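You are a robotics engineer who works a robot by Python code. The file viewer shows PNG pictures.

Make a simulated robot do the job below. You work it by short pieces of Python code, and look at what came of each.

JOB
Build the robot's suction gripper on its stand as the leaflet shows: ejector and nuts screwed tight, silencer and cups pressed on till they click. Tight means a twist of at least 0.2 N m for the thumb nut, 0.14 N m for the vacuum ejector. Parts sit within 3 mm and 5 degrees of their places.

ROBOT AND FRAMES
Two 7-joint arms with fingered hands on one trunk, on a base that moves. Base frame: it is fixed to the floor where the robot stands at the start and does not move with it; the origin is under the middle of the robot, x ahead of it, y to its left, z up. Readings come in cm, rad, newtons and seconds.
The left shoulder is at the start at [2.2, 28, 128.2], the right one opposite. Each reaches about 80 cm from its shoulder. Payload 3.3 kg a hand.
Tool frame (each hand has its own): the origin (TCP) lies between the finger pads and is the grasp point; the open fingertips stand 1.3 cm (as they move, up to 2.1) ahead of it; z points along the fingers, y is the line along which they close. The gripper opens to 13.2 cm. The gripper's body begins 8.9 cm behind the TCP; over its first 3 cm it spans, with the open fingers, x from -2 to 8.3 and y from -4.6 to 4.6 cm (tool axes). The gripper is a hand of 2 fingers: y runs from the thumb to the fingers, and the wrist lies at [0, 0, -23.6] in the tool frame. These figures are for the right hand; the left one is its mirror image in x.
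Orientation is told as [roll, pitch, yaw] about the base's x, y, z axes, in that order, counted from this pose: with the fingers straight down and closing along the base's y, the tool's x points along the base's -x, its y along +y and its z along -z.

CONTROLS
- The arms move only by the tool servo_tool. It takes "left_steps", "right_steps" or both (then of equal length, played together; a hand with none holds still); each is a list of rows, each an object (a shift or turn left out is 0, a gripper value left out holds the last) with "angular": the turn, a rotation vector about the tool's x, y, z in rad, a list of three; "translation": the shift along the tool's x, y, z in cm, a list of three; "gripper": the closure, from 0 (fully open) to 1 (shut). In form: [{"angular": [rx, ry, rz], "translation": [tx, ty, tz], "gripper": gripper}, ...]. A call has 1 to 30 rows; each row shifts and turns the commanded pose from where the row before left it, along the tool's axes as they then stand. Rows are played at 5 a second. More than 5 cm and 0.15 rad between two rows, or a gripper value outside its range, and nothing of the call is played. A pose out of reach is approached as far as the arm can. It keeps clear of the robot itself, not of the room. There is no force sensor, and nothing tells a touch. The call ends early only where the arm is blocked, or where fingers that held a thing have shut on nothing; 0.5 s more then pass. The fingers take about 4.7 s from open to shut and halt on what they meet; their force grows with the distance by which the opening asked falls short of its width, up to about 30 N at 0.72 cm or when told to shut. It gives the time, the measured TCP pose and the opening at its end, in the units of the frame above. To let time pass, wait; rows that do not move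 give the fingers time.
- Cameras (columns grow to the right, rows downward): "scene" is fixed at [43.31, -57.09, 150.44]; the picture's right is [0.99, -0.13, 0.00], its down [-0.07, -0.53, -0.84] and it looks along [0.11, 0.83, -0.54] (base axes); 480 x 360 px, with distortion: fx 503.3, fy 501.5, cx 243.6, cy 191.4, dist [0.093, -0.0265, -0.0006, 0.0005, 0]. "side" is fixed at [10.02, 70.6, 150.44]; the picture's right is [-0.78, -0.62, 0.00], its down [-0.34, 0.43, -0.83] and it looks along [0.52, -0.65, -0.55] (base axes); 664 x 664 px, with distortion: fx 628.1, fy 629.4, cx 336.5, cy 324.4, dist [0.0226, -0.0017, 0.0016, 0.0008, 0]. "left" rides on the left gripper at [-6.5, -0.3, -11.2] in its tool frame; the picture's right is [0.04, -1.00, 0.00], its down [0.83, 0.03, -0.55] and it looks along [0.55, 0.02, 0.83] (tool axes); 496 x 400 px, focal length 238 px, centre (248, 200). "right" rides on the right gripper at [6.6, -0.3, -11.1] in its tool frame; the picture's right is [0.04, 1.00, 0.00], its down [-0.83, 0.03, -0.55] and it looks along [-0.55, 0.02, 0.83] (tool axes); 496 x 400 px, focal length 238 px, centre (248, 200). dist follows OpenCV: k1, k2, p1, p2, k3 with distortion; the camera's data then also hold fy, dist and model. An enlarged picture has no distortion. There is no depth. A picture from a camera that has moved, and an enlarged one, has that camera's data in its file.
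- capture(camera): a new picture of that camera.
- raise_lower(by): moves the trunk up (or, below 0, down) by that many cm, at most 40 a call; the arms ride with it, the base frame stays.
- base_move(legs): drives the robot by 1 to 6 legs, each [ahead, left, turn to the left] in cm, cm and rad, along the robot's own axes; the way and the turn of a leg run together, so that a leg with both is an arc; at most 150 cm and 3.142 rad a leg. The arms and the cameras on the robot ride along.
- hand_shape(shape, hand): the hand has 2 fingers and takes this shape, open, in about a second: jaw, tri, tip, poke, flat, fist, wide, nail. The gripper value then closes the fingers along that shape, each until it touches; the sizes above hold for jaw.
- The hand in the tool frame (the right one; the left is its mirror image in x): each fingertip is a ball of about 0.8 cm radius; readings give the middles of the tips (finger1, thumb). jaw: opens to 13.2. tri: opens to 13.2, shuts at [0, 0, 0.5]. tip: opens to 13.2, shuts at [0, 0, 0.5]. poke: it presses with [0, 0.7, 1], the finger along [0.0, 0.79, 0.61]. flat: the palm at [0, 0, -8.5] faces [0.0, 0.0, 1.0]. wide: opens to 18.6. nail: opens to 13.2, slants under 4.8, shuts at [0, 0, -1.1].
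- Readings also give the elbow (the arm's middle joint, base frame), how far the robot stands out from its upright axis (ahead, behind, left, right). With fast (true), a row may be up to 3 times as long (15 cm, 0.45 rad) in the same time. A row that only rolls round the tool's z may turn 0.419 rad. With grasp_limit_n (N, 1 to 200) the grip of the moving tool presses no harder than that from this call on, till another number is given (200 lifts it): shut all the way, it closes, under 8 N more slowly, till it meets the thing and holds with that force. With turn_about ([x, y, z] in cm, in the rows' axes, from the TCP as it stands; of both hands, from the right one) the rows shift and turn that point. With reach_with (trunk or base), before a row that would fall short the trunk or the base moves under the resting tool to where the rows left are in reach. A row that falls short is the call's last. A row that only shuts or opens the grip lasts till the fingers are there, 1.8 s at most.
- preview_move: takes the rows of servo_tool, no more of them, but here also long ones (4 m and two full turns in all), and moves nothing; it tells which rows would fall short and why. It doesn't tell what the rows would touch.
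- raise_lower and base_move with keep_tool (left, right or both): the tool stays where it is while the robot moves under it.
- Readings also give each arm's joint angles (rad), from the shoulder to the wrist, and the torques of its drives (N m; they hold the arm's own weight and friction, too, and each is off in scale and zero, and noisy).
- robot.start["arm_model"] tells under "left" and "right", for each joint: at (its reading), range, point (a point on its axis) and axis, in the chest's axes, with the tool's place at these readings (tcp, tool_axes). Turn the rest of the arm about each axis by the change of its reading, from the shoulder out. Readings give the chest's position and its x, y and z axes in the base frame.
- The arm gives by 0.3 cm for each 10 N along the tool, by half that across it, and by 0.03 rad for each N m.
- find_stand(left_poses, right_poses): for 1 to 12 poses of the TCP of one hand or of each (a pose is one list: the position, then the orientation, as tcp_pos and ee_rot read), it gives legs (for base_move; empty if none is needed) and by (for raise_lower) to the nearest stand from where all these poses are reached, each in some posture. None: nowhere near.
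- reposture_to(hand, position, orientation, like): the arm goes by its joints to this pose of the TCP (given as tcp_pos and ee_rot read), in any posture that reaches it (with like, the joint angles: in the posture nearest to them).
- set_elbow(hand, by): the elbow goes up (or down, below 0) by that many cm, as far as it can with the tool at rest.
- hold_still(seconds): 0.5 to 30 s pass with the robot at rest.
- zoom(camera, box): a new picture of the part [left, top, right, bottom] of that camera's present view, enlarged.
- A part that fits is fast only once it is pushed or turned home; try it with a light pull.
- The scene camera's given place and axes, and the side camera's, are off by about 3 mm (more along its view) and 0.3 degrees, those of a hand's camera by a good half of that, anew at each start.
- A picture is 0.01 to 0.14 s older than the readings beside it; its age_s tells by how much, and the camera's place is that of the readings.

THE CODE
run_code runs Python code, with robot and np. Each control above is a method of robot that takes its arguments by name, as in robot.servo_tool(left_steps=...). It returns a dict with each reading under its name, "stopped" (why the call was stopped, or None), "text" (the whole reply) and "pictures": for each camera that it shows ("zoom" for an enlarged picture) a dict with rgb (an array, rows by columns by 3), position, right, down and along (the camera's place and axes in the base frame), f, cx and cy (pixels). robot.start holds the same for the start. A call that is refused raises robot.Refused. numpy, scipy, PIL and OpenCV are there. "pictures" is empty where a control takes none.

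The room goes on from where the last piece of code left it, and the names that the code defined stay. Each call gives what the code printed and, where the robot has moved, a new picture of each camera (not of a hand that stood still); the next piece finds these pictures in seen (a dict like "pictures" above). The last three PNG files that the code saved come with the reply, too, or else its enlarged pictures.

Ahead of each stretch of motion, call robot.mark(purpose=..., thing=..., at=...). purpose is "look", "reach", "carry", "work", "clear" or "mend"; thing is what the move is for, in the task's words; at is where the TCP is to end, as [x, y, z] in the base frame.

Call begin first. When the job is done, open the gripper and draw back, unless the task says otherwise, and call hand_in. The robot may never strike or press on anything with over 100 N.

Request:
begin()

```text
The code runs in /workdir/runs/start0.
clock: 0.0
left_tcp_pos: [30.08, 27.78, 115.41]
left_ee_rot: [-0.002, 0.001, 0.001]
left_finger_gap: 13.18
left_shape: jaw
left_fingertips: [[-0.04, 7.34, 0.51], [0.03, -7.46, 0.5]]
left_joint angles: [2.499, 0.717, -1.991, 2.194, -1.361, 0.667, -1.738]
left_joint torques: [8.96, -2.77, 4.37, -2.15, 0.08, -0.07, 0.03]
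left_elbow: [17.46, 44.98, 146.44]
right_tcp_pos: [28.23, -3.16, 114.81]
right_ee_rot: [-0.002, 0.001, 0.0]
right_finger_gap: 13.2
right_shape: jaw
right_fingertips: [[-0.04, 7.33, 0.61], [-0.01, -7.43, 0.54]]
right_joint angles: [2.272, -0.026, -1.628, 1.796, -1.314, 0.653, 1.888]
right_joint torques: [12.06, 3.87, 4.23, -2.35, 0.02, 0.07, 0.01]
right_elbow: [24.53, -24.45, 146.39]
trunk travel left (down, up): [-56.3, 19.8]
robot x, y, heading: [-0.53, 0.31, -0.001]
stands out: [39.3, 28.0, 52.4, 33.2]
chest position: [0.63, 0.17, 128.04]
chest axes: [[0.9999, 0.0, -0.0119], [0.0, 1.0, -0.0013], [0.0119, 0.0013, 0.9999]]
at 0 s; pictures: scene, right, left, side
```

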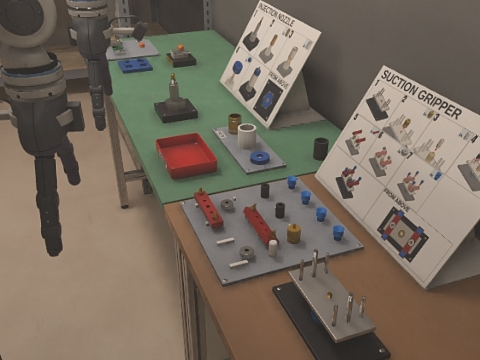

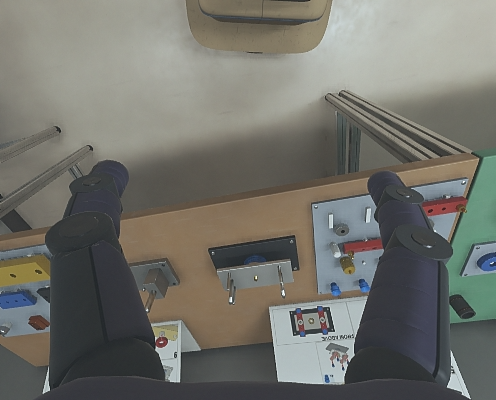

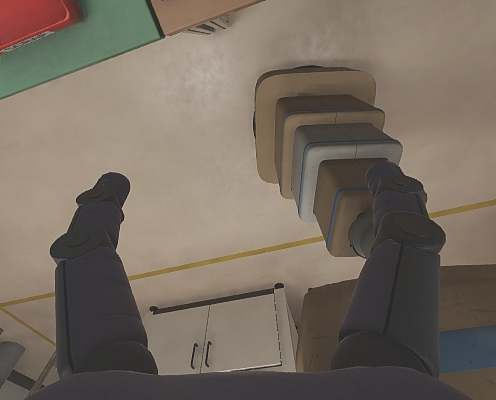

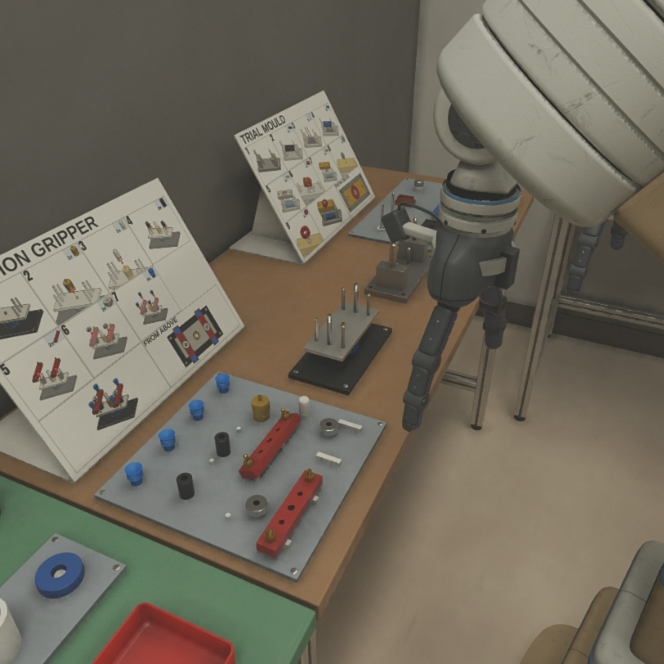

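```python
from PIL import Image
import cv2, json
def save(p,name):
    Image.fromarray(p['rgb'] if isinstance(p,dict) else p).save(name)
r=robot.zoom(camera='scene',box=[310,60,480,290]); z1=r['pictures']['zoom']; save(z1,'a.png'); print(z1['rgb'].shape, r['text'])
r=robot.zoom(camera='side',box=[0,175,250,480]); z2=r['pictures']['zoom']; save(z2,'b.png')
r=robot.zoom(camera='side',box=[90,270,400,580]); z3=r['pictures']['zoom']; save(z3,'c.png')
print({k:v for k,v in z3.items() if k!='rgb'})
print(robot.start.keys())
print(robot.start['arm_model'])
```

```text
(358, 480, 3) 1.56 times; it has an f, cx and cy of its own
{'position': array([ 10.02,  70.6 , 150.44]), 'right': array([-0.7818, -0.6235,  0.    ]), 'down': array([-0.3434,  0.4306, -0.8347]), 'along': array([ 0.5204, -0.6526, -0.5508]), 'f': 1348.0, 'cx': 527.7, 'cy': 118.0, 'age_s': 0.116}
dict_keys(['stopped', 'text', 'clock', 'left_tcp_pos', 'left_ee_rot', 'left_finger_gap', 'left_shape', 'left_fingertips', 'left_joint angles', 'left_joint torques', 'left_elbow', 'right_tcp_pos', 'right_ee_rot', 'right_finger_gap', 'right_shape', 'right_fingertips', 'right_joint angles', 'right_joint torques', 'right_elbow', 'trunk travel left (down, up)', 'robot x, y, heading', 'stands out', 'chest position', 'chest axes', 'pictures', 'arm_model'])
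{'left': {'at': [2.49879, 0.7175, -1.99142, 2.19423, -1.36083, 0.66724, -1.73852], 'range': [[-1.15192, 2.96706], [-0.40143, 2.56563], [-2.56563, 2.56563], [0.03491, 2.51327], [-1.46608, 1.46608], [-2.00713, 2.00713], [-3.00197, 3.00197]], 'point': [[1.61, 21.25, 0.12], [1.61, 27.85, 0.13], [5.54, 33.59, 5.42], [16.65, 45.03, 18.43], [24.64, 26.74, 17.02], [29.04, 27.49, 11.52], [29.11, 27.5, 6.02]], 'axis': [[0.0, -1.0, -0.0013], [-0.8022, -0.0008, 0.597], [-0.4498, -0.6567, -0.6053], [0.5721, 0.3086, -0.7599], [-0.7656, -0.1314, -0.6297], [-0.1685, 0.9857, -0.0008], [-0.0139, -0.0016, 0.9999]], 'slides': [False, False, False, False, False, False, False], 'tcp': [29.36, 27.53, -12.11], 'tool_axes': [[-0.9999, -0.0015, -0.0139], [-0.0015, 1.0, 0.0016], [0.0139, 0.0016, -0.9999]]}, 'right': {'at': [2.27312, -0.02601, -1.62892, 1.79542, -1.31371, 0.65328, 1.88827], 'range': [[-1.15192, 2.96706], [-0.40143, 2.56563], [-2.56563, 2.56563], [0.03491, 2.51327], [-1.46608, 1.46608], [-2.00713, 2.00713], [-3.00197, 3.00197]], 'point': [[1.61, -21.59, 0.06], [1.61, -28.19, 0.06], [8.26, -27.97, 5.72], [23.82, -24.63, 18.76], [22.92, -4.78, 16.5], [27.09, -3.43, 10.94], [27.16, -3.42, 5.44]], 'axis': [[0.0, -1.0, -0.0013], [0.6484, 0.001, -0.7613], [0.7611, 0.0252, 0.6482], [-0.6484, 0.0571, 0.7591], [0.7459, 0.2469, 0.6186], [-0.3119, 0.9501, -0.0031], [0.0139, 0.0013, -0.9999]], 'slides': [False, False, False, False, False, False, False], 'tcp': [27.41, -3.4, -12.7], 'tool_axes': [[-0.9999, 0.0002, -0.0139], [0.0002, 1.0, 0.0013], [0.0139, 0.0013, -0.9999]]}}
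at 0 s; pictures: a.png, b.png, c.png
```

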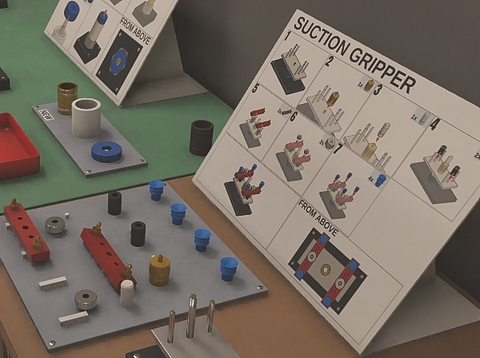

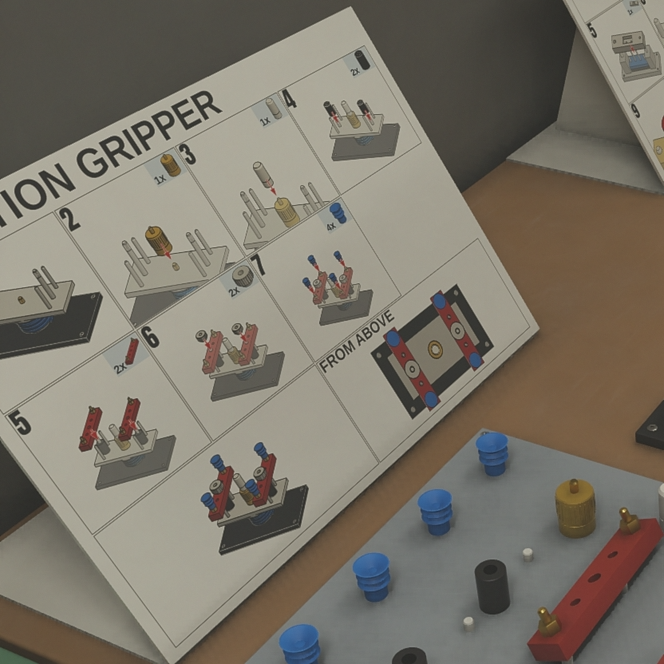

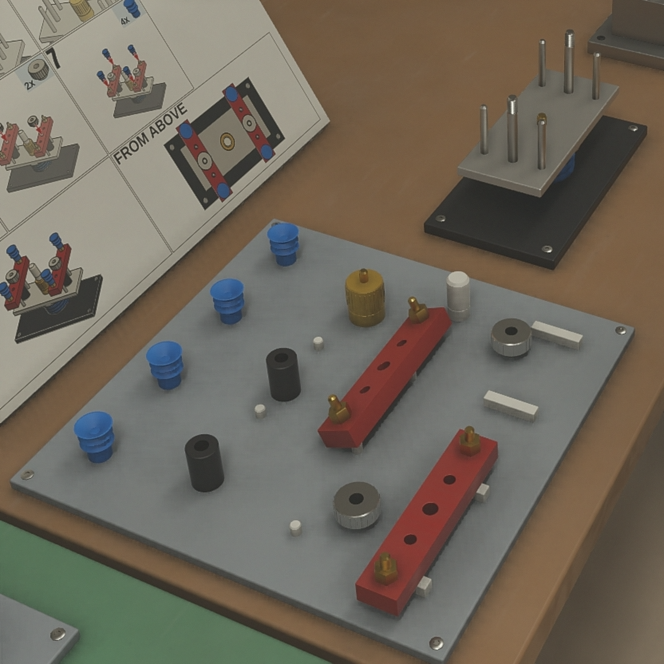

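```python
def Z(cam,box,name):
    r=robot.zoom(camera=cam,box=box); p=r['pictures']['zoom']; save(p,name); return p
Z('side',[15,215,125,325],'a.png')
Z('side',[85,195,195,305],'b.png')
Z('side',[20,320,140,440],'c.png')
```

```text
at 0 s; pictures: a.png, b.png, c.png
```

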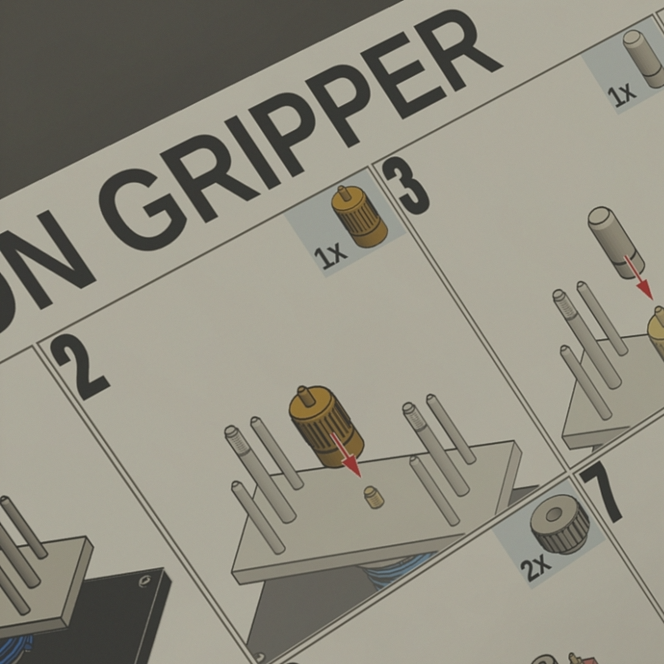

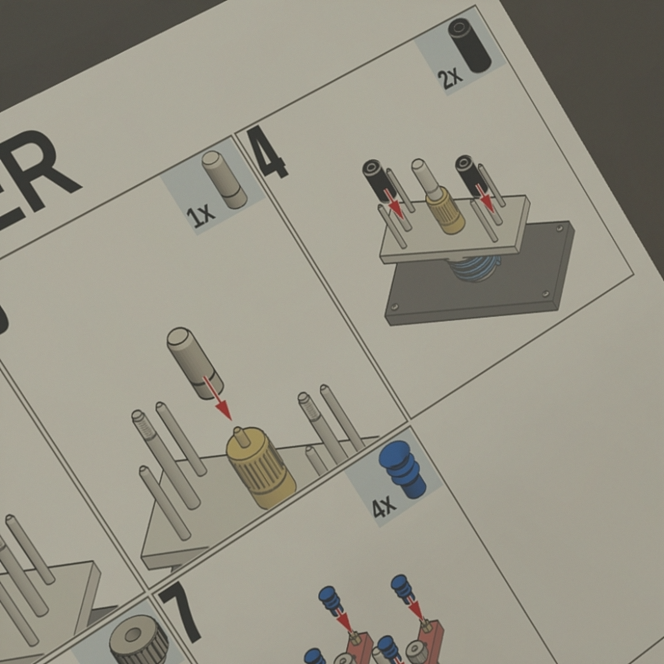

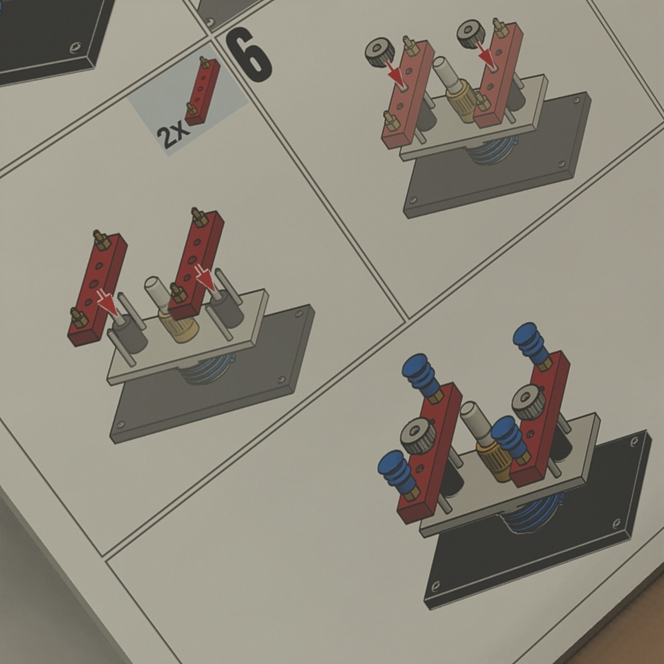

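```python
Z('side',[120,265,230,375],'a.png')
Z('side',[285,275,400,395],'b.png')
Z('scene',[265,240,395,360],'c.png')
```

```text
at 0 s; pictures: a.png, b.png, c.png
```

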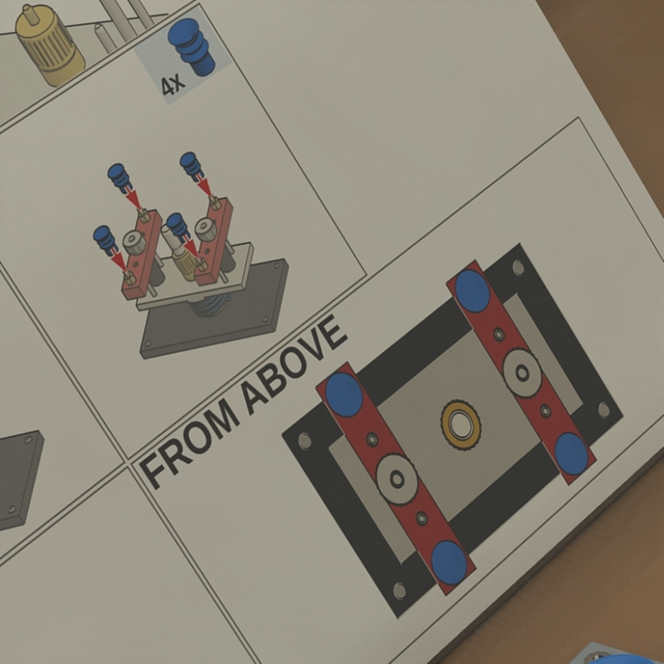

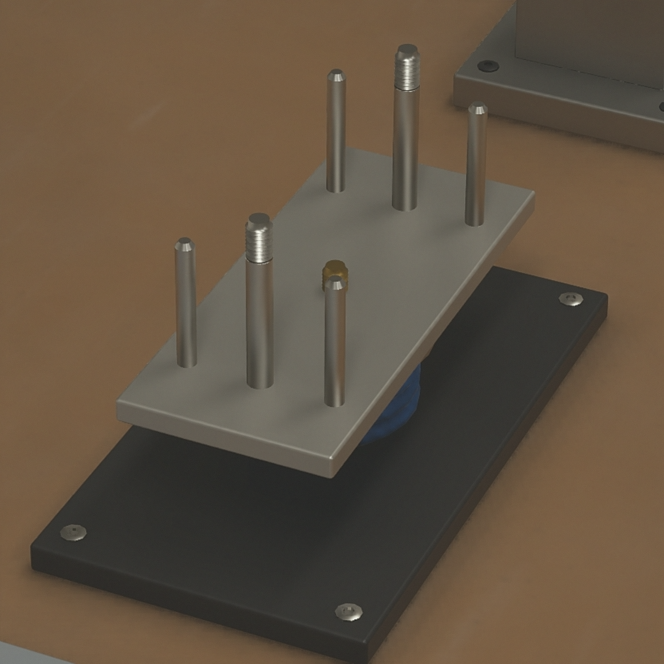

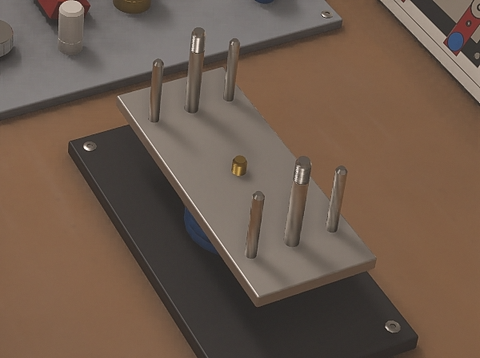

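```python
sA=Z('side',[240,375,370,485],'a.png')
sB=Z('side',[220,460,335,575],'b.png')
sC=Z('side',[115,370,245,505],'c.png')
```

```text
at 0 s; pictures: a.png, b.png, c.png
```

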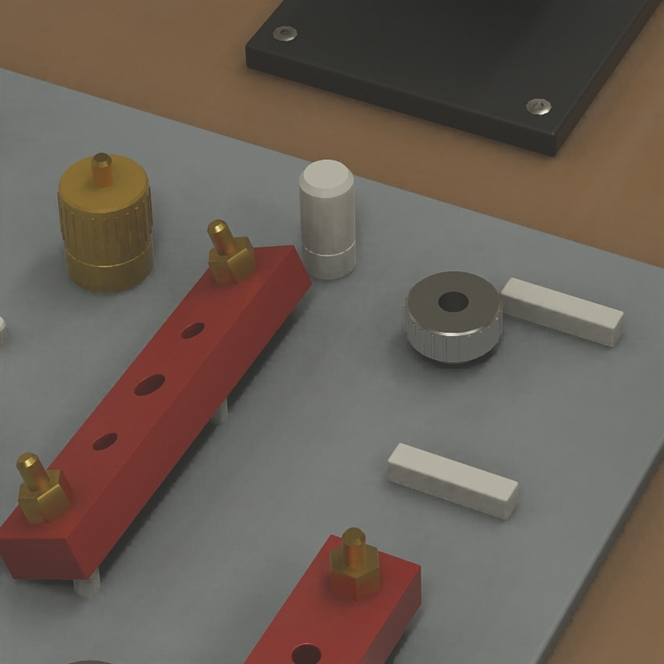

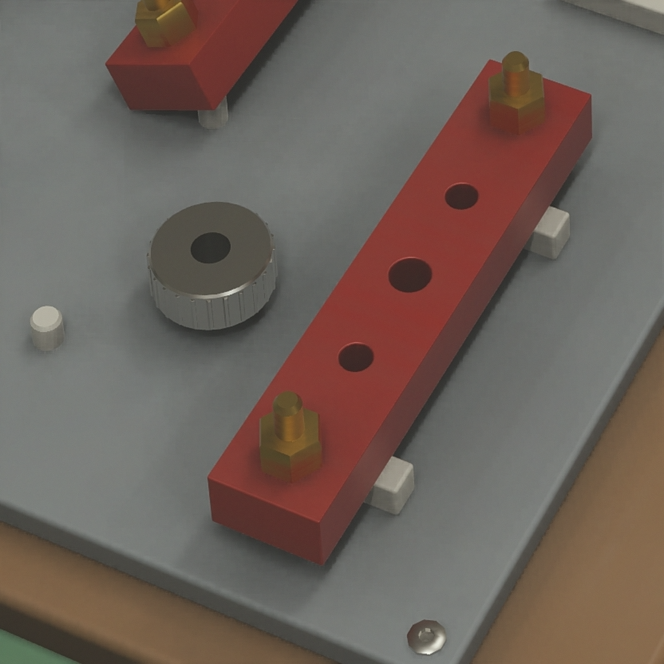

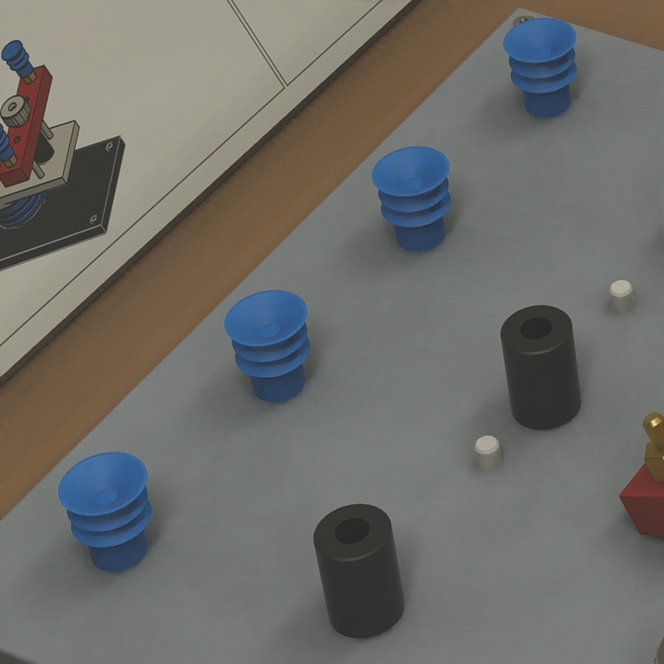

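```python
cA=Z('scene',[210,205,310,280],'a.png')
cB=Z('scene',[178,170,278,245],'b.png')
cC=Z('scene',[255,170,365,252],'c.png')
```

```text
at 0 s; pictures: a.png, b.png, c.png
```

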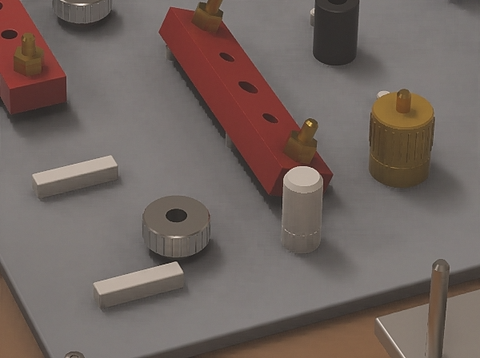

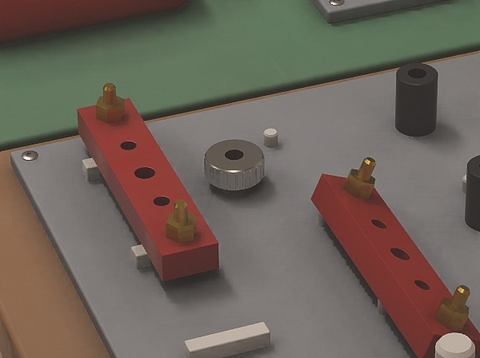

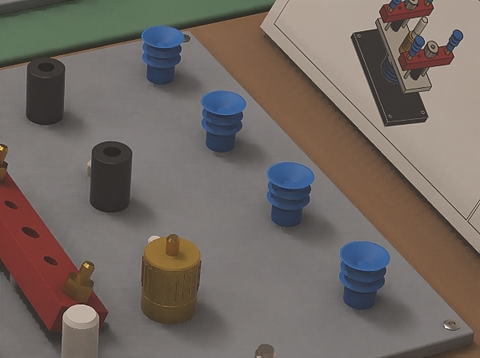

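```python
fA=Z('side',[370,280,530,440],'a.png')
fB=Z('scene',[0,140,160,260],'b.png')
fC=Z('right',[40,140,200,270],'c.png')
```

```text
at 0 s; pictures: a.png, b.png, c.png
```

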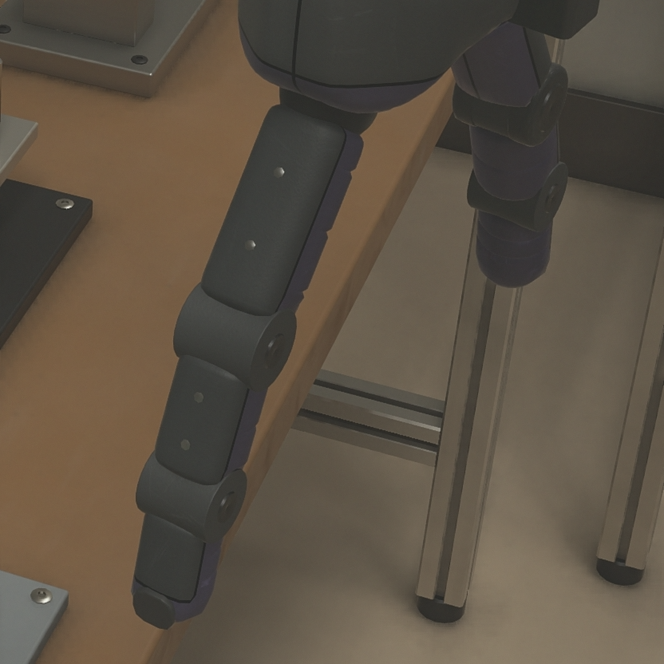

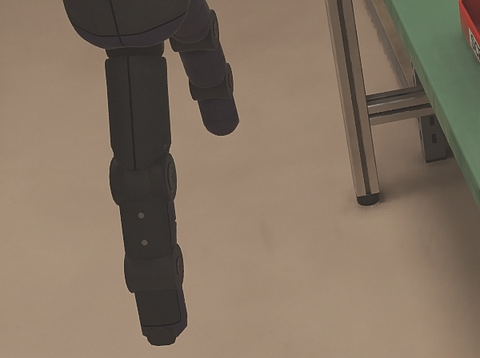

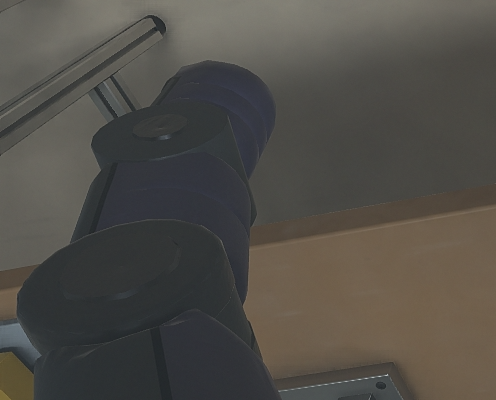

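```python
from scipy.spatial.transform import Rotation as Rot
from scipy.optimize import least_squares
np.set_printoptions(precision=3,suppress=True,linewidth=160)
def camR(p):
    M=np.array([p['right'],p['down'],p['along']],float).T
    U,S,Vt=np.linalg.svd(M); return U@Vt
def ray(p,uv):
    d=camR(p)@np.array([(uv[0]-p['cx'])/p['f'],(uv[1]-p['cy'])/p['f'],1.0]); return np.array(p['position'],float),d/np.linalg.norm(d)
def proj(p,X):
    q=(np.asarray(X,float)-np.array(p['position']))@camR(p)
    return np.stack([p['cx']+p['f']*q[...,0]/q[...,2],p['cy']+p['f']*q[...,1]/q[...,2]],-1)
def tri(obs):
    A=np.zeros((3,3));b=np.zeros(3);rs=[]
    for p,uv in obs:
        o,d=ray(p,uv);M=np.eye(3)-np.outer(d,d);A+=M;b+=M@o;rs.append((o,M))
    X=np.linalg.solve(A,b)
    return X,[round(float(np.linalg.norm(M@(X-o))),3) for o,M in rs]
def onz(p,uv,z):
    o,d=ray(p,uv); return o+d*(z-o[2])/d[2]
sS=Z('side',[285,275,400,395],'t1.png'); cS=Z('scene',[265,240,395,360],'t2.png')
for p in (sS,cS,sA,cA): print({k:v for k,v in p.items() if k!='rgb'})
pts={
'studL_top':[(sS,(259,218)),(cS,(198,31))],
'studR_top':[(sS,(407,48)),(cS,(303,160))],
'center_top':[(sS,(335,265)),(cS,(239,159))],
'ej_tip':[(sA,(101,157)),(cA,(404,92))],
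'sil_top':[(sA,(326,174)),(cA,(302,177))],
'nut1':[(sA,(453,302)),(cA,(176,215))],
'nut2':[(sB,(210,247)),(cB,(234,155))],
'barA_c':[(sB,(410,274)),(cB,(144.5,173))],
'barA_h1':[(sB,(356,357)),(cB,(128,146))],
'barA_h2':[(sB,(461,196)),(cB,(161,201))],
'barB_c':[(sA,(149,385)),(cA,(247.5,87))],
'barB_h1':[(sA,(105,441)),(cA,(227,57))],
'barB_h2':[(sA,(192,330)),(cA,(270,118))],
'sp1':[(sC,(536,328)),(cC,(112,151))],
'sp2':[(sC,(351,531)),(cC,(46,67))],
'cup1':[(sC,(540,38)),(cC,(365,256))],
'cup2':[(sC,(411,171)),(cC,(291,176))],
'cup3':[(sC,(266,318)),(cC,(224,103))],
'cup4':[(sC,(103,484)),(cC,(162,37))],
}
P0={}
for k,o in pts.items():
    X,e=tri(o);P0[k]=X;print(k,X,e)
rS=Z('right',[200,225,310,315],'a.png')
rT=Z('right',[305,195,415,300],'b.png')
print({k:v for k,v in rS.items() if k!='rgb'})
```

```text
{'position': array([ 10.02,  70.6 , 150.44]), 'right': array([-0.782, -0.624,  0.   ]), 'down': array([-0.343,  0.431, -0.835]), 'along': array([ 0.52 , -0.653, -0.551]), 'f': 3484.0, 'cx': 298.9, 'cy': 273.6, 'age_s': 0.116}
{'position': array([ 43.31, -57.09, 150.44]), 'right': array([ 0.991, -0.131,  0.   ]), 'down': array([-0.07 , -0.534, -0.842]), 'along': array([ 0.11 ,  0.835, -0.539]), 'f': 1512.7, 'cx': -17.4, 'cy': -145.5, 'age_s': 0.123}
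{'position': array([ 10.02,  70.6 , 150.44]), 'right': array([-0.782, -0.624,  0.   ]), 'down': array([-0.343,  0.431, -0.835]), 'along': array([ 0.52 , -0.653, -0.551]), 'f': 3208.7, 'cx': 492.7, 'cy': -205.0, 'age_s': 0.116}
{'position': array([ 43.31, -57.09, 150.44]), 'right': array([ 0.991, -0.131,  0.   ]), 'down': array([-0.07 , -0.534, -0.842]), 'along': array([ 0.11 ,  0.835, -0.539]), 'f': 2401.9, 'cx': 162.0, 'cy': -65.1, 'age_s': 0.123}
studL_top [63.39   5.785 97.126] [0.232, 0.232]
studR_top [66.032 -4.683 97.107] [0.255, 0.255]
center_top [64.696  0.579 92.319] [0.244, 0.244]
ej_tip [63.693 21.713 90.779] [0.22, 0.22]
sil_top [58.664 17.612 90.049] [0.195, 0.195]
nut1 [53.595 18.047 88.277] [0.21, 0.21]
nut2 [51.533 34.915 88.339] [0.17, 0.17]
barA_c [47.273 33.122 88.931] [0.168, 0.168]
barA_h1 [46.683 35.447 88.924] [0.16, 0.16]
barA_h2 [47.846 30.821 88.926] [0.166, 0.166]
barB_c [57.839 26.016 88.5  ] [0.193, 0.193]
barB_h1 [57.284 28.316 88.515] [0.205, 0.205]
barB_h2 [58.424 23.676 88.502] [0.202, 0.202]
sp1 [62.601 30.447 89.743] [0.225, 0.225]
sp2 [60.718 38.624 89.734] [0.19, 0.19]
cup1 [72.668 21.023 89.313] [0.23, 0.23]
cup2 [70.974 27.829 89.272] [0.235, 0.235]
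cup3 [69.271 34.632 89.296] [0.225, 0.225]
cup4 [67.516 41.43  89.332] [0.194, 0.194]
{'position': array([ 21.65,  -3.4 , 126.26]), 'right': array([-0.042,  0.999, -0.001]), 'down': array([0.833, 0.035, 0.552]), 'along': array([ 0.551,  0.022, -0.834]), 'f': 1059.7, 'cx': 216.9, 'cy': -111.1, 'age_s': 0.124}
at 0 s; pictures: t2.png, a.png, b.png
```

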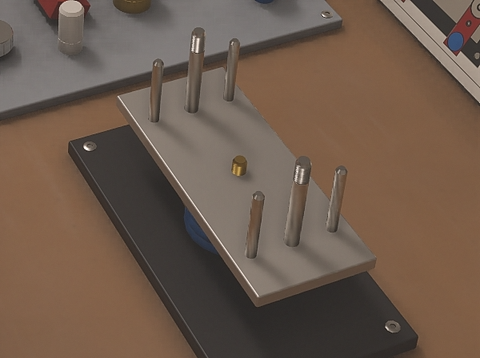

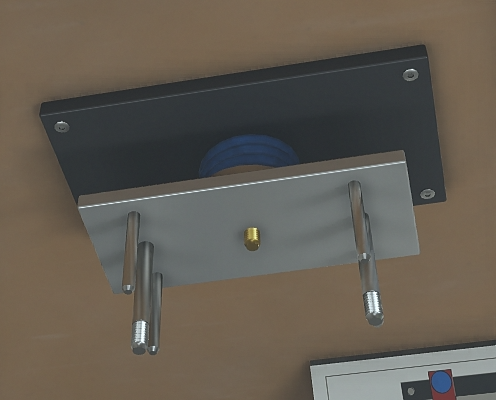

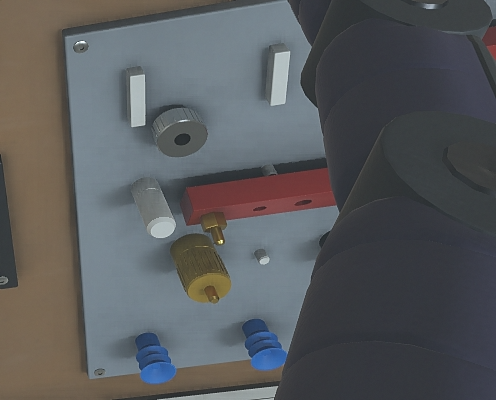

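```python
CAM={'scene':dict(fx=503.3,fy=501.5,cx=243.6,cy=191.4,dist=[0.093,-0.0265,-0.0006,0.0005,0],W=480,H=360),
'side':dict(fx=628.1,fy=629.4,cx=336.5,cy=324.4,dist=[0.0226,-0.0017,0.0016,0.0008,0],W=664,H=664),
'left':dict(fx=238,fy=238,cx=248,cy=200,dist=[0]*5,W=496,H=400),'right':dict(fx=238,fy=238,cx=248,cy=200,dist=[0]*5,W=496,H=400)}
def cap(cam):
    r=robot.capture(camera=cam); p=r['pictures'][cam]; p['cam']=cam; return p
def rawpx(cam,p,X):
    c=CAM[cam]; q=(np.asarray(X,float)-np.array(p['position']))@camR(p)
    K=np.array([[c['fx'],0,c['cx']],[0,c['fy'],c['cy']],[0,0,1.]])
    return cv2.projectPoints(q.reshape(-1,3),np.zeros(3),np.zeros(3),K,np.array(c['dist'],float))[0].reshape(-1,2)[0]
def zat(cam,X,k=6,p=None):
    if p is None: p=robot.start['pictures'][cam] if cam in('scene','side') else cap(cam)
    u,v=rawpx(cam,p,X); c=CAM[cam]; w=c['W']/k;h=c['H']/k
    l=min(max(u-w/2,0),c['W']-w);t=min(max(v-h/2,0),c['H']-h)
    r=robot.zoom(camera=cam,box=[int(round(l)),int(round(t)),int(round(l+w)),int(round(t+h))]); z=r['pictures']['zoom']; z['cam']=cam
    return z
def crop(p,uv,half=30,s=5):
    u,v=uv
    M=np.array([[s,0,-(u-half)*s],[0,s,-(v-half)*s]],float)
    return cv2.warpAffine(p['rgb'],M,(2*half*s,2*half*s),flags=cv2.INTER_CUBIC)
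r=robot.capture(camera='right'); print(r.keys(), r['text'], {k:v for k,v in r['pictures']['right'].items() if k!='rgb'})
F={}
F['bs1']=tri([(sS,(73,532)),(rS,(428,194))])[0]
F['bs2']=tri([(sS,(348,611)),(rS,(410,75)),(cS,(90,146))])[0]
F['bs3']=tri([(sS,(571,298)),(rS,(62,127))])[0]
F['ts1']=tri([(z3,(621,329)),(rT,(81,47))])[0]
F['ts2']=tri([(z3,(276,224)),(rT,(99,372)),(cC,(450,325))])[0]
F['ts3']=tri([(sB,(426,636)),(cB,(30,156))])[0]
for k in F: print(k,F[k])
for k in ['nut1','barB_c','barB_h2','sil_top','barA_c','nut2','sp2','studL_top','studR_top','center_top']: F[k]=P0[k]
pr=cap('right')
ZF={}
tiles=[]
for k,X in F.items():
    row=[]
    for cam in ('scene','side','right'):
        z=zat(cam,X,6,pr if cam=='right' else None); ZF[k,cam]=z
        uv=np.round(proj(z,X)); z['c0']=uv
        im=crop(z,uv,32,4).copy()
        for g in range(0,257,32):
            cv2.line(im,(g,0),(g,5),(255,255,0),1);cv2.line(im,(0,g),(5,g),(255,255,0),1)
        cv2.putText(im,k+' '+cam,(8,20),0,0.45,(0,255,0),1)
        row.append(im)
    tiles.append(np.vstack(row))
save(np.hstack(tiles[:4]),'a.png');save(np.hstack(tiles[4:8]),'b.png');save(np.hstack(tiles[8:12]),'c.png')
```

```text
dict_keys(['stopped', 'text', 'taken', 'pictures']) taken {'position': array([ 21.65,  -3.4 , 126.26]), 'right': array([-0.042,  0.999, -0.001]), 'down': array([0.833, 0.035, 0.552]), 'along': array([ 0.551,  0.022, -0.834]), 'f': 238.4, 'cx': 248.0, 'cy': 200.0, 'age_s': 0.124}
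bs1 [67.061 10.087 86.76 ]
bs2 [58.273  8.01  86.942]
bs3 [62.821 -9.816 86.592]
ts1 [48.909 11.576 86.533]
ts2 [76.384 18.495 86.798]
ts3 [42.147 38.43  86.796]
at 0 s; pictures: a.png, b.png, c.png
```

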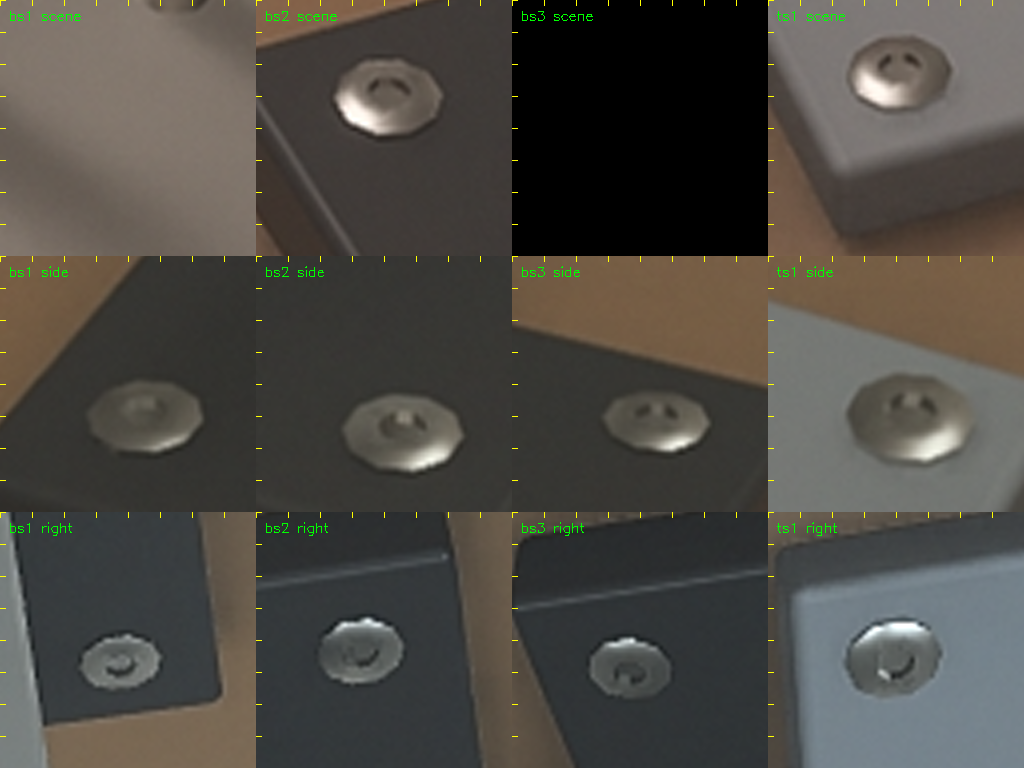

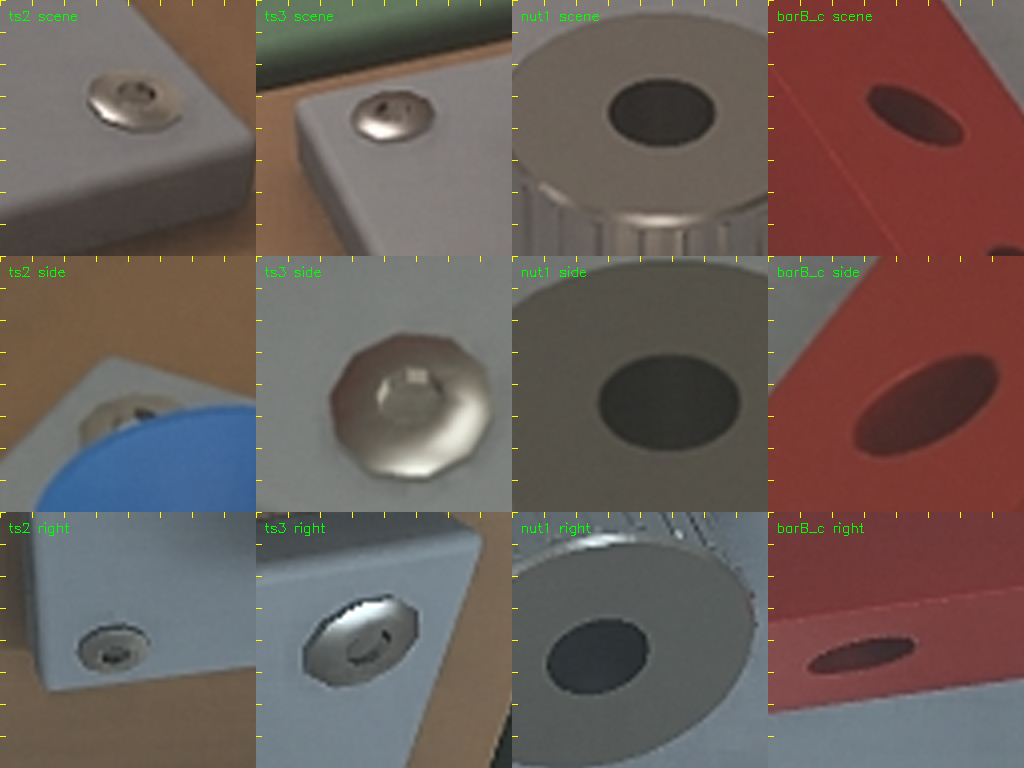

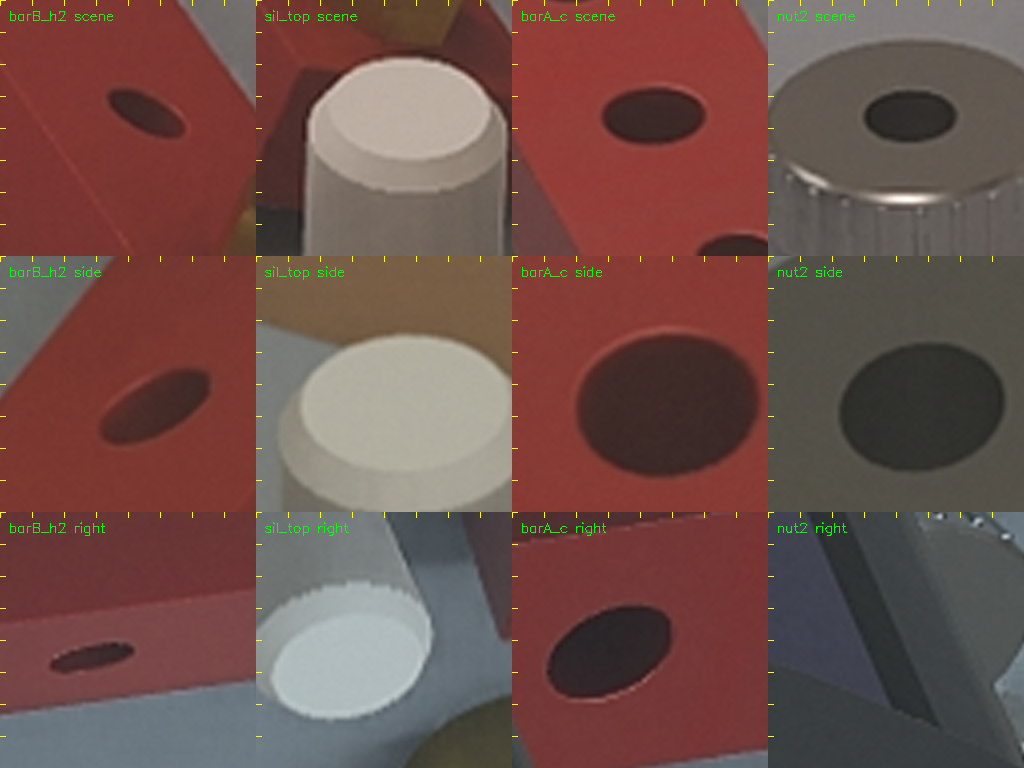

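```python
picks={('bs1','side'):(146,160),('bs1','right'):(121,149),
('bs2','scene'):(132,97),('bs2','side'):(147,176),('bs2','right'):(105.5,139),
('bs3','side'):(145,164.5),('bs3','right'):(118,156),
('ts1','scene'):(131,73),('ts1','side'):(143,162),('ts1','right'):(125,146),
('ts2','scene'):(134,101),('ts2','right'):(114,136),
('ts3','scene'):(137.5,115.5),('ts3','side'):(155.5,149),('ts3','right'):(105,128.5),
('nut1','scene'):(150,112.5),('nut1','side'):(157,146),('nut1','right'):(86,144),
('barB_c','scene'):(148,115),('barB_c','side'):(158,149.5),('barB_c','right'):(93.5,143.5),
('barB_h2','scene'):(146.5,113),('barB_h2','side'):(155,150.5),('barB_h2','right'):(92,145),
('sil_top','scene'):(153,108),('sil_top','side'):(152,146.5),('sil_top','right'):(92,154),
('barA_c','scene'):(142,115),('barA_c','side'):(155,149),('barA_c','right'):(97,139),
('nut2','scene'):(142.5,116),('nut2','side'):(154,150.5)}
OBS=[(k,ZF[k,c],ZF[k,c]['c0']+(np.array(t)-128)/4) for (k,c),t in picks.items()]
COR={c:np.zeros(6) for c in CAM}   # camera-frame shift (cm) and rotation
def fix(p,cor=None):
    c=(COR if cor is None else cor)[p['cam']]; R=camR(p); R2=R@Rot.from_rotvec(c[3:]).as_matrix()
    q=dict(p); q['position']=np.array(p['position'])+R@c[:3]; q['right'],q['down'],q['along']=R2.T; return q
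def BA(OBS,F0,cams=('scene','side','right'),same_z=(('bs1','bs2','bs3'),('ts1','ts2','ts3')),verbose=True):
    names=sorted({o[0] for o in OBS})
    x0=np.concatenate([COR[c] for c in cams]+[F0[n] for n in names]); nc=6*len(cams)
    def un(x): return {c:x[6*i:6*i+6] for i,c in enumerate(cams)},{n:x[nc+3*i:nc+3*i+3] for i,n in enumerate(names)}
    def res(x):
        cor,P=un(x);r=[]
        for n,p,uv in OBS:
            r+=list((proj(fix(p,cor),P[n])-uv)/p.get('sig',0.4))
        for c in cams:
            s=np.array([.25,.25,.45,.004,.004,.004])*(1 if c in('scene','side') else .55)
            r+=list(cor[c]/s)
        for g in same_z:
            for n in g[1:]: r.append((P[n][2]-P[g[0]][2])/0.01)
        return np.array(r)
    s=least_squares(res,x0,x_scale='jac'); cor,P=un(s.x); C=np.linalg.inv(s.jac.T@s.jac); sd=np.sqrt(np.diag(C))
    if verbose:
        print('rms',np.sqrt(np.mean(s.fun[:2*len(OBS)]**2)),'max',np.abs(s.fun[:2*len(OBS)]).max())
        for c in cams: print(c,cor[c][:3],np.degrees(cor[c][3:]))
        for i,n in enumerate(names): print(n,P[n],sd[nc+3*i:nc+3*i+3])
    return cor,P
cor,PF=BA(OBS,F,same_z=(('bs1','bs2','bs3'),('ts1','ts2','ts3'),('nut1','nut2')))
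COR.update(cor)
for p in (sS,sA,sB,sC,z2,z3): p['cam']='side'
for p in (cS,cA,cB,cC,z1): p['cam']='scene'
for p in (rS,rT): p['cam']='right'
P1={}
for k,o in pts.items():
    X,e=tri([(fix(p),uv) for p,uv in o]);P1[k]=X;print(k,X,e)
```

```text
rms 0.29397536393987894 max 0.8212914409388361
scene [-0.052  0.028 -0.237] [-0.078  0.005  0.044]
side [ 0.058 -0.191 -0.107] [ 0.219 -0.04  -0.136]
right [ 0.05  -0.016  0.193] [-0.073  0.046  0.039]
barA_c [47.336 32.768 89.084] [0.165 0.183 0.205]
barB_c [57.921 25.637 88.691] [0.184 0.172 0.207]
barB_h2 [58.494 23.304 88.697] [0.185 0.167 0.207]
bs1 [66.968  9.998 87.17 ] [0.208 0.155 0.213]
bs2 [58.236  7.818 87.173] [0.182 0.145 0.212]
bs3 [62.636 -9.701 87.169] [0.195 0.156 0.213]
nut1 [53.675 17.629 88.502] [0.172 0.153 0.207]
nut2 [51.585 34.569 88.499] [0.174 0.19  0.207]
sil_top [58.757 17.236 90.304] [0.183 0.156 0.202]
ts1 [48.861 11.459 86.952] [0.161 0.141 0.211]
ts2 [76.376 18.324 86.951] [0.243 0.177 0.212]
ts3 [42.182 38.075 86.952] [0.161 0.196 0.211]
studL_top [63.461  5.415 97.394] [0.023, 0.023]
studR_top [66.097 -5.055 97.425] [0.019, 0.019]
center_top [64.762  0.196 92.618] [0.016, 0.016]
ej_tip [63.765 21.36  90.978] [0.01, 0.01]
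sil_top [58.735 17.229 90.27 ] [0.028, 0.028]
nut1 [53.665 17.643 88.498] [0.002, 0.002]
nut2 [51.599 34.551 88.481] [0.013, 0.013]
barA_c [47.34  32.74  89.079] [0.006, 0.006]
barA_h1 [46.749 35.072 89.062] [0.01, 0.01]
barA_h2 [47.914 30.434 89.085] [0.012, 0.012]
barB_c [57.909 25.647 88.683] [0.016, 0.016]
barB_h1 [57.354 27.95  88.687] [0.0, 0.0]
barB_h2 [58.494 23.302 88.695] [0.011, 0.011]
sp1 [62.672 30.108 89.905] [0.009, 0.009]
sp2 [60.788 38.302 89.861] [0.01, 0.01]
cup1 [72.741 20.694 89.514] [0.019, 0.019]
cup2 [71.047 27.508 89.444] [0.001, 0.001]
cup3 [69.345 34.322 89.441] [0.002, 0.002]
cup4 [67.588 41.133 89.449] [0.016, 0.016]
at 0 s; pictures: none, as the robot has not moved
```

```python
def rect(p,O,e1,e2,r1,r2,s=80,grid=True,lab2=0,gain=1.0):
    # plane O+a*e1+b*e2 ; a in r1 to the right, b in r2 upward
    a=np.arange(r1[0],r1[1],1/s);b=np.arange(r2[1],r2[0],-1/s)
    A,B=np.meshgrid(a,b);X=np.array(O)+A[...,None]*np.array(e1)+B[...,None]*np.array(e2)
    uv=proj(p,X).astype(np.float32)
    im=cv2.remap(p['rgb'],uv[...,0],uv[...,1],cv2.INTER_CUBIC)
    if gain!=1: im=(255*(im/255.)**(1/gain)).astype(np.uint8)
    if grid:
        ov=im.copy()
        for v in np.arange(np.ceil(r1[0]*2)/2,r1[1],.5):
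            x=int(round((v-r1[0])*s));cv2.line(ov,(x,0),(x,im.shape[0]),(255,255,0) if abs(v)>1e-6 else (255,0,255),1)
            if abs(v-round(v))<.01: cv2.putText(im,'%g'%v,(x+2,12),0,0.4,(0,255,0),1);cv2.putText(ov,'%g'%v,(x+2,12),0,0.4,(0,255,0),1)
        for v in np.arange(np.ceil(r2[0]*2)/2,r2[1],.5):
            y=int(round((r2[1]-v)*s));cv2.line(ov,(0,y),(im.shape[1],y),(255,255,0),1)
            cv2.putText(im,'%g'%(v+lab2),(2,y-2),0,0.4,(0,255,0),1);cv2.putText(ov,'%g'%(v+lab2),(2,y-2),0,0.4,(0,255,0),1)
        im=cv2.addWeighted(ov,.3,im,.7,0)
    return im
def vrect(p,xy,z0,z1,w=2,s=80,gain=1.3):
    q=fix(p);d=np.array(xy[:2])-q['position'][:2];d/=np.linalg.norm(d)
    return rect(q,[xy[0],xy[1],0],[d[1],-d[0],0],[0,0,1],(-w,w),(z0,z1),s,gain=gain)
ZP={}
def both(k,X,z0,z1,w=2,s=80):
    ims=[]
    for cam in('scene','side'):
        z=zat(cam,[X[0],X[1],(z0+z1)/2]);ZP[k,cam]=z;ims.append(vrect(z,X,z0,z1,w,s))
    return np.vstack(ims)
save(np.hstack([both(k,P1[k],85.5,92) for k in('ej_tip','sil_top','nut1')]),'a.png')
save(np.hstack([both(k,P1[k],85.5,92) for k in('sp1','cup1','cup2')]),'b.png')
save(np.hstack([both(k,P1[k],91,98) for k in('studL_top','center_top','studR_top')]),'c.png')
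```

```text
at 0 s; pictures: a.png, b.png, c.png
```

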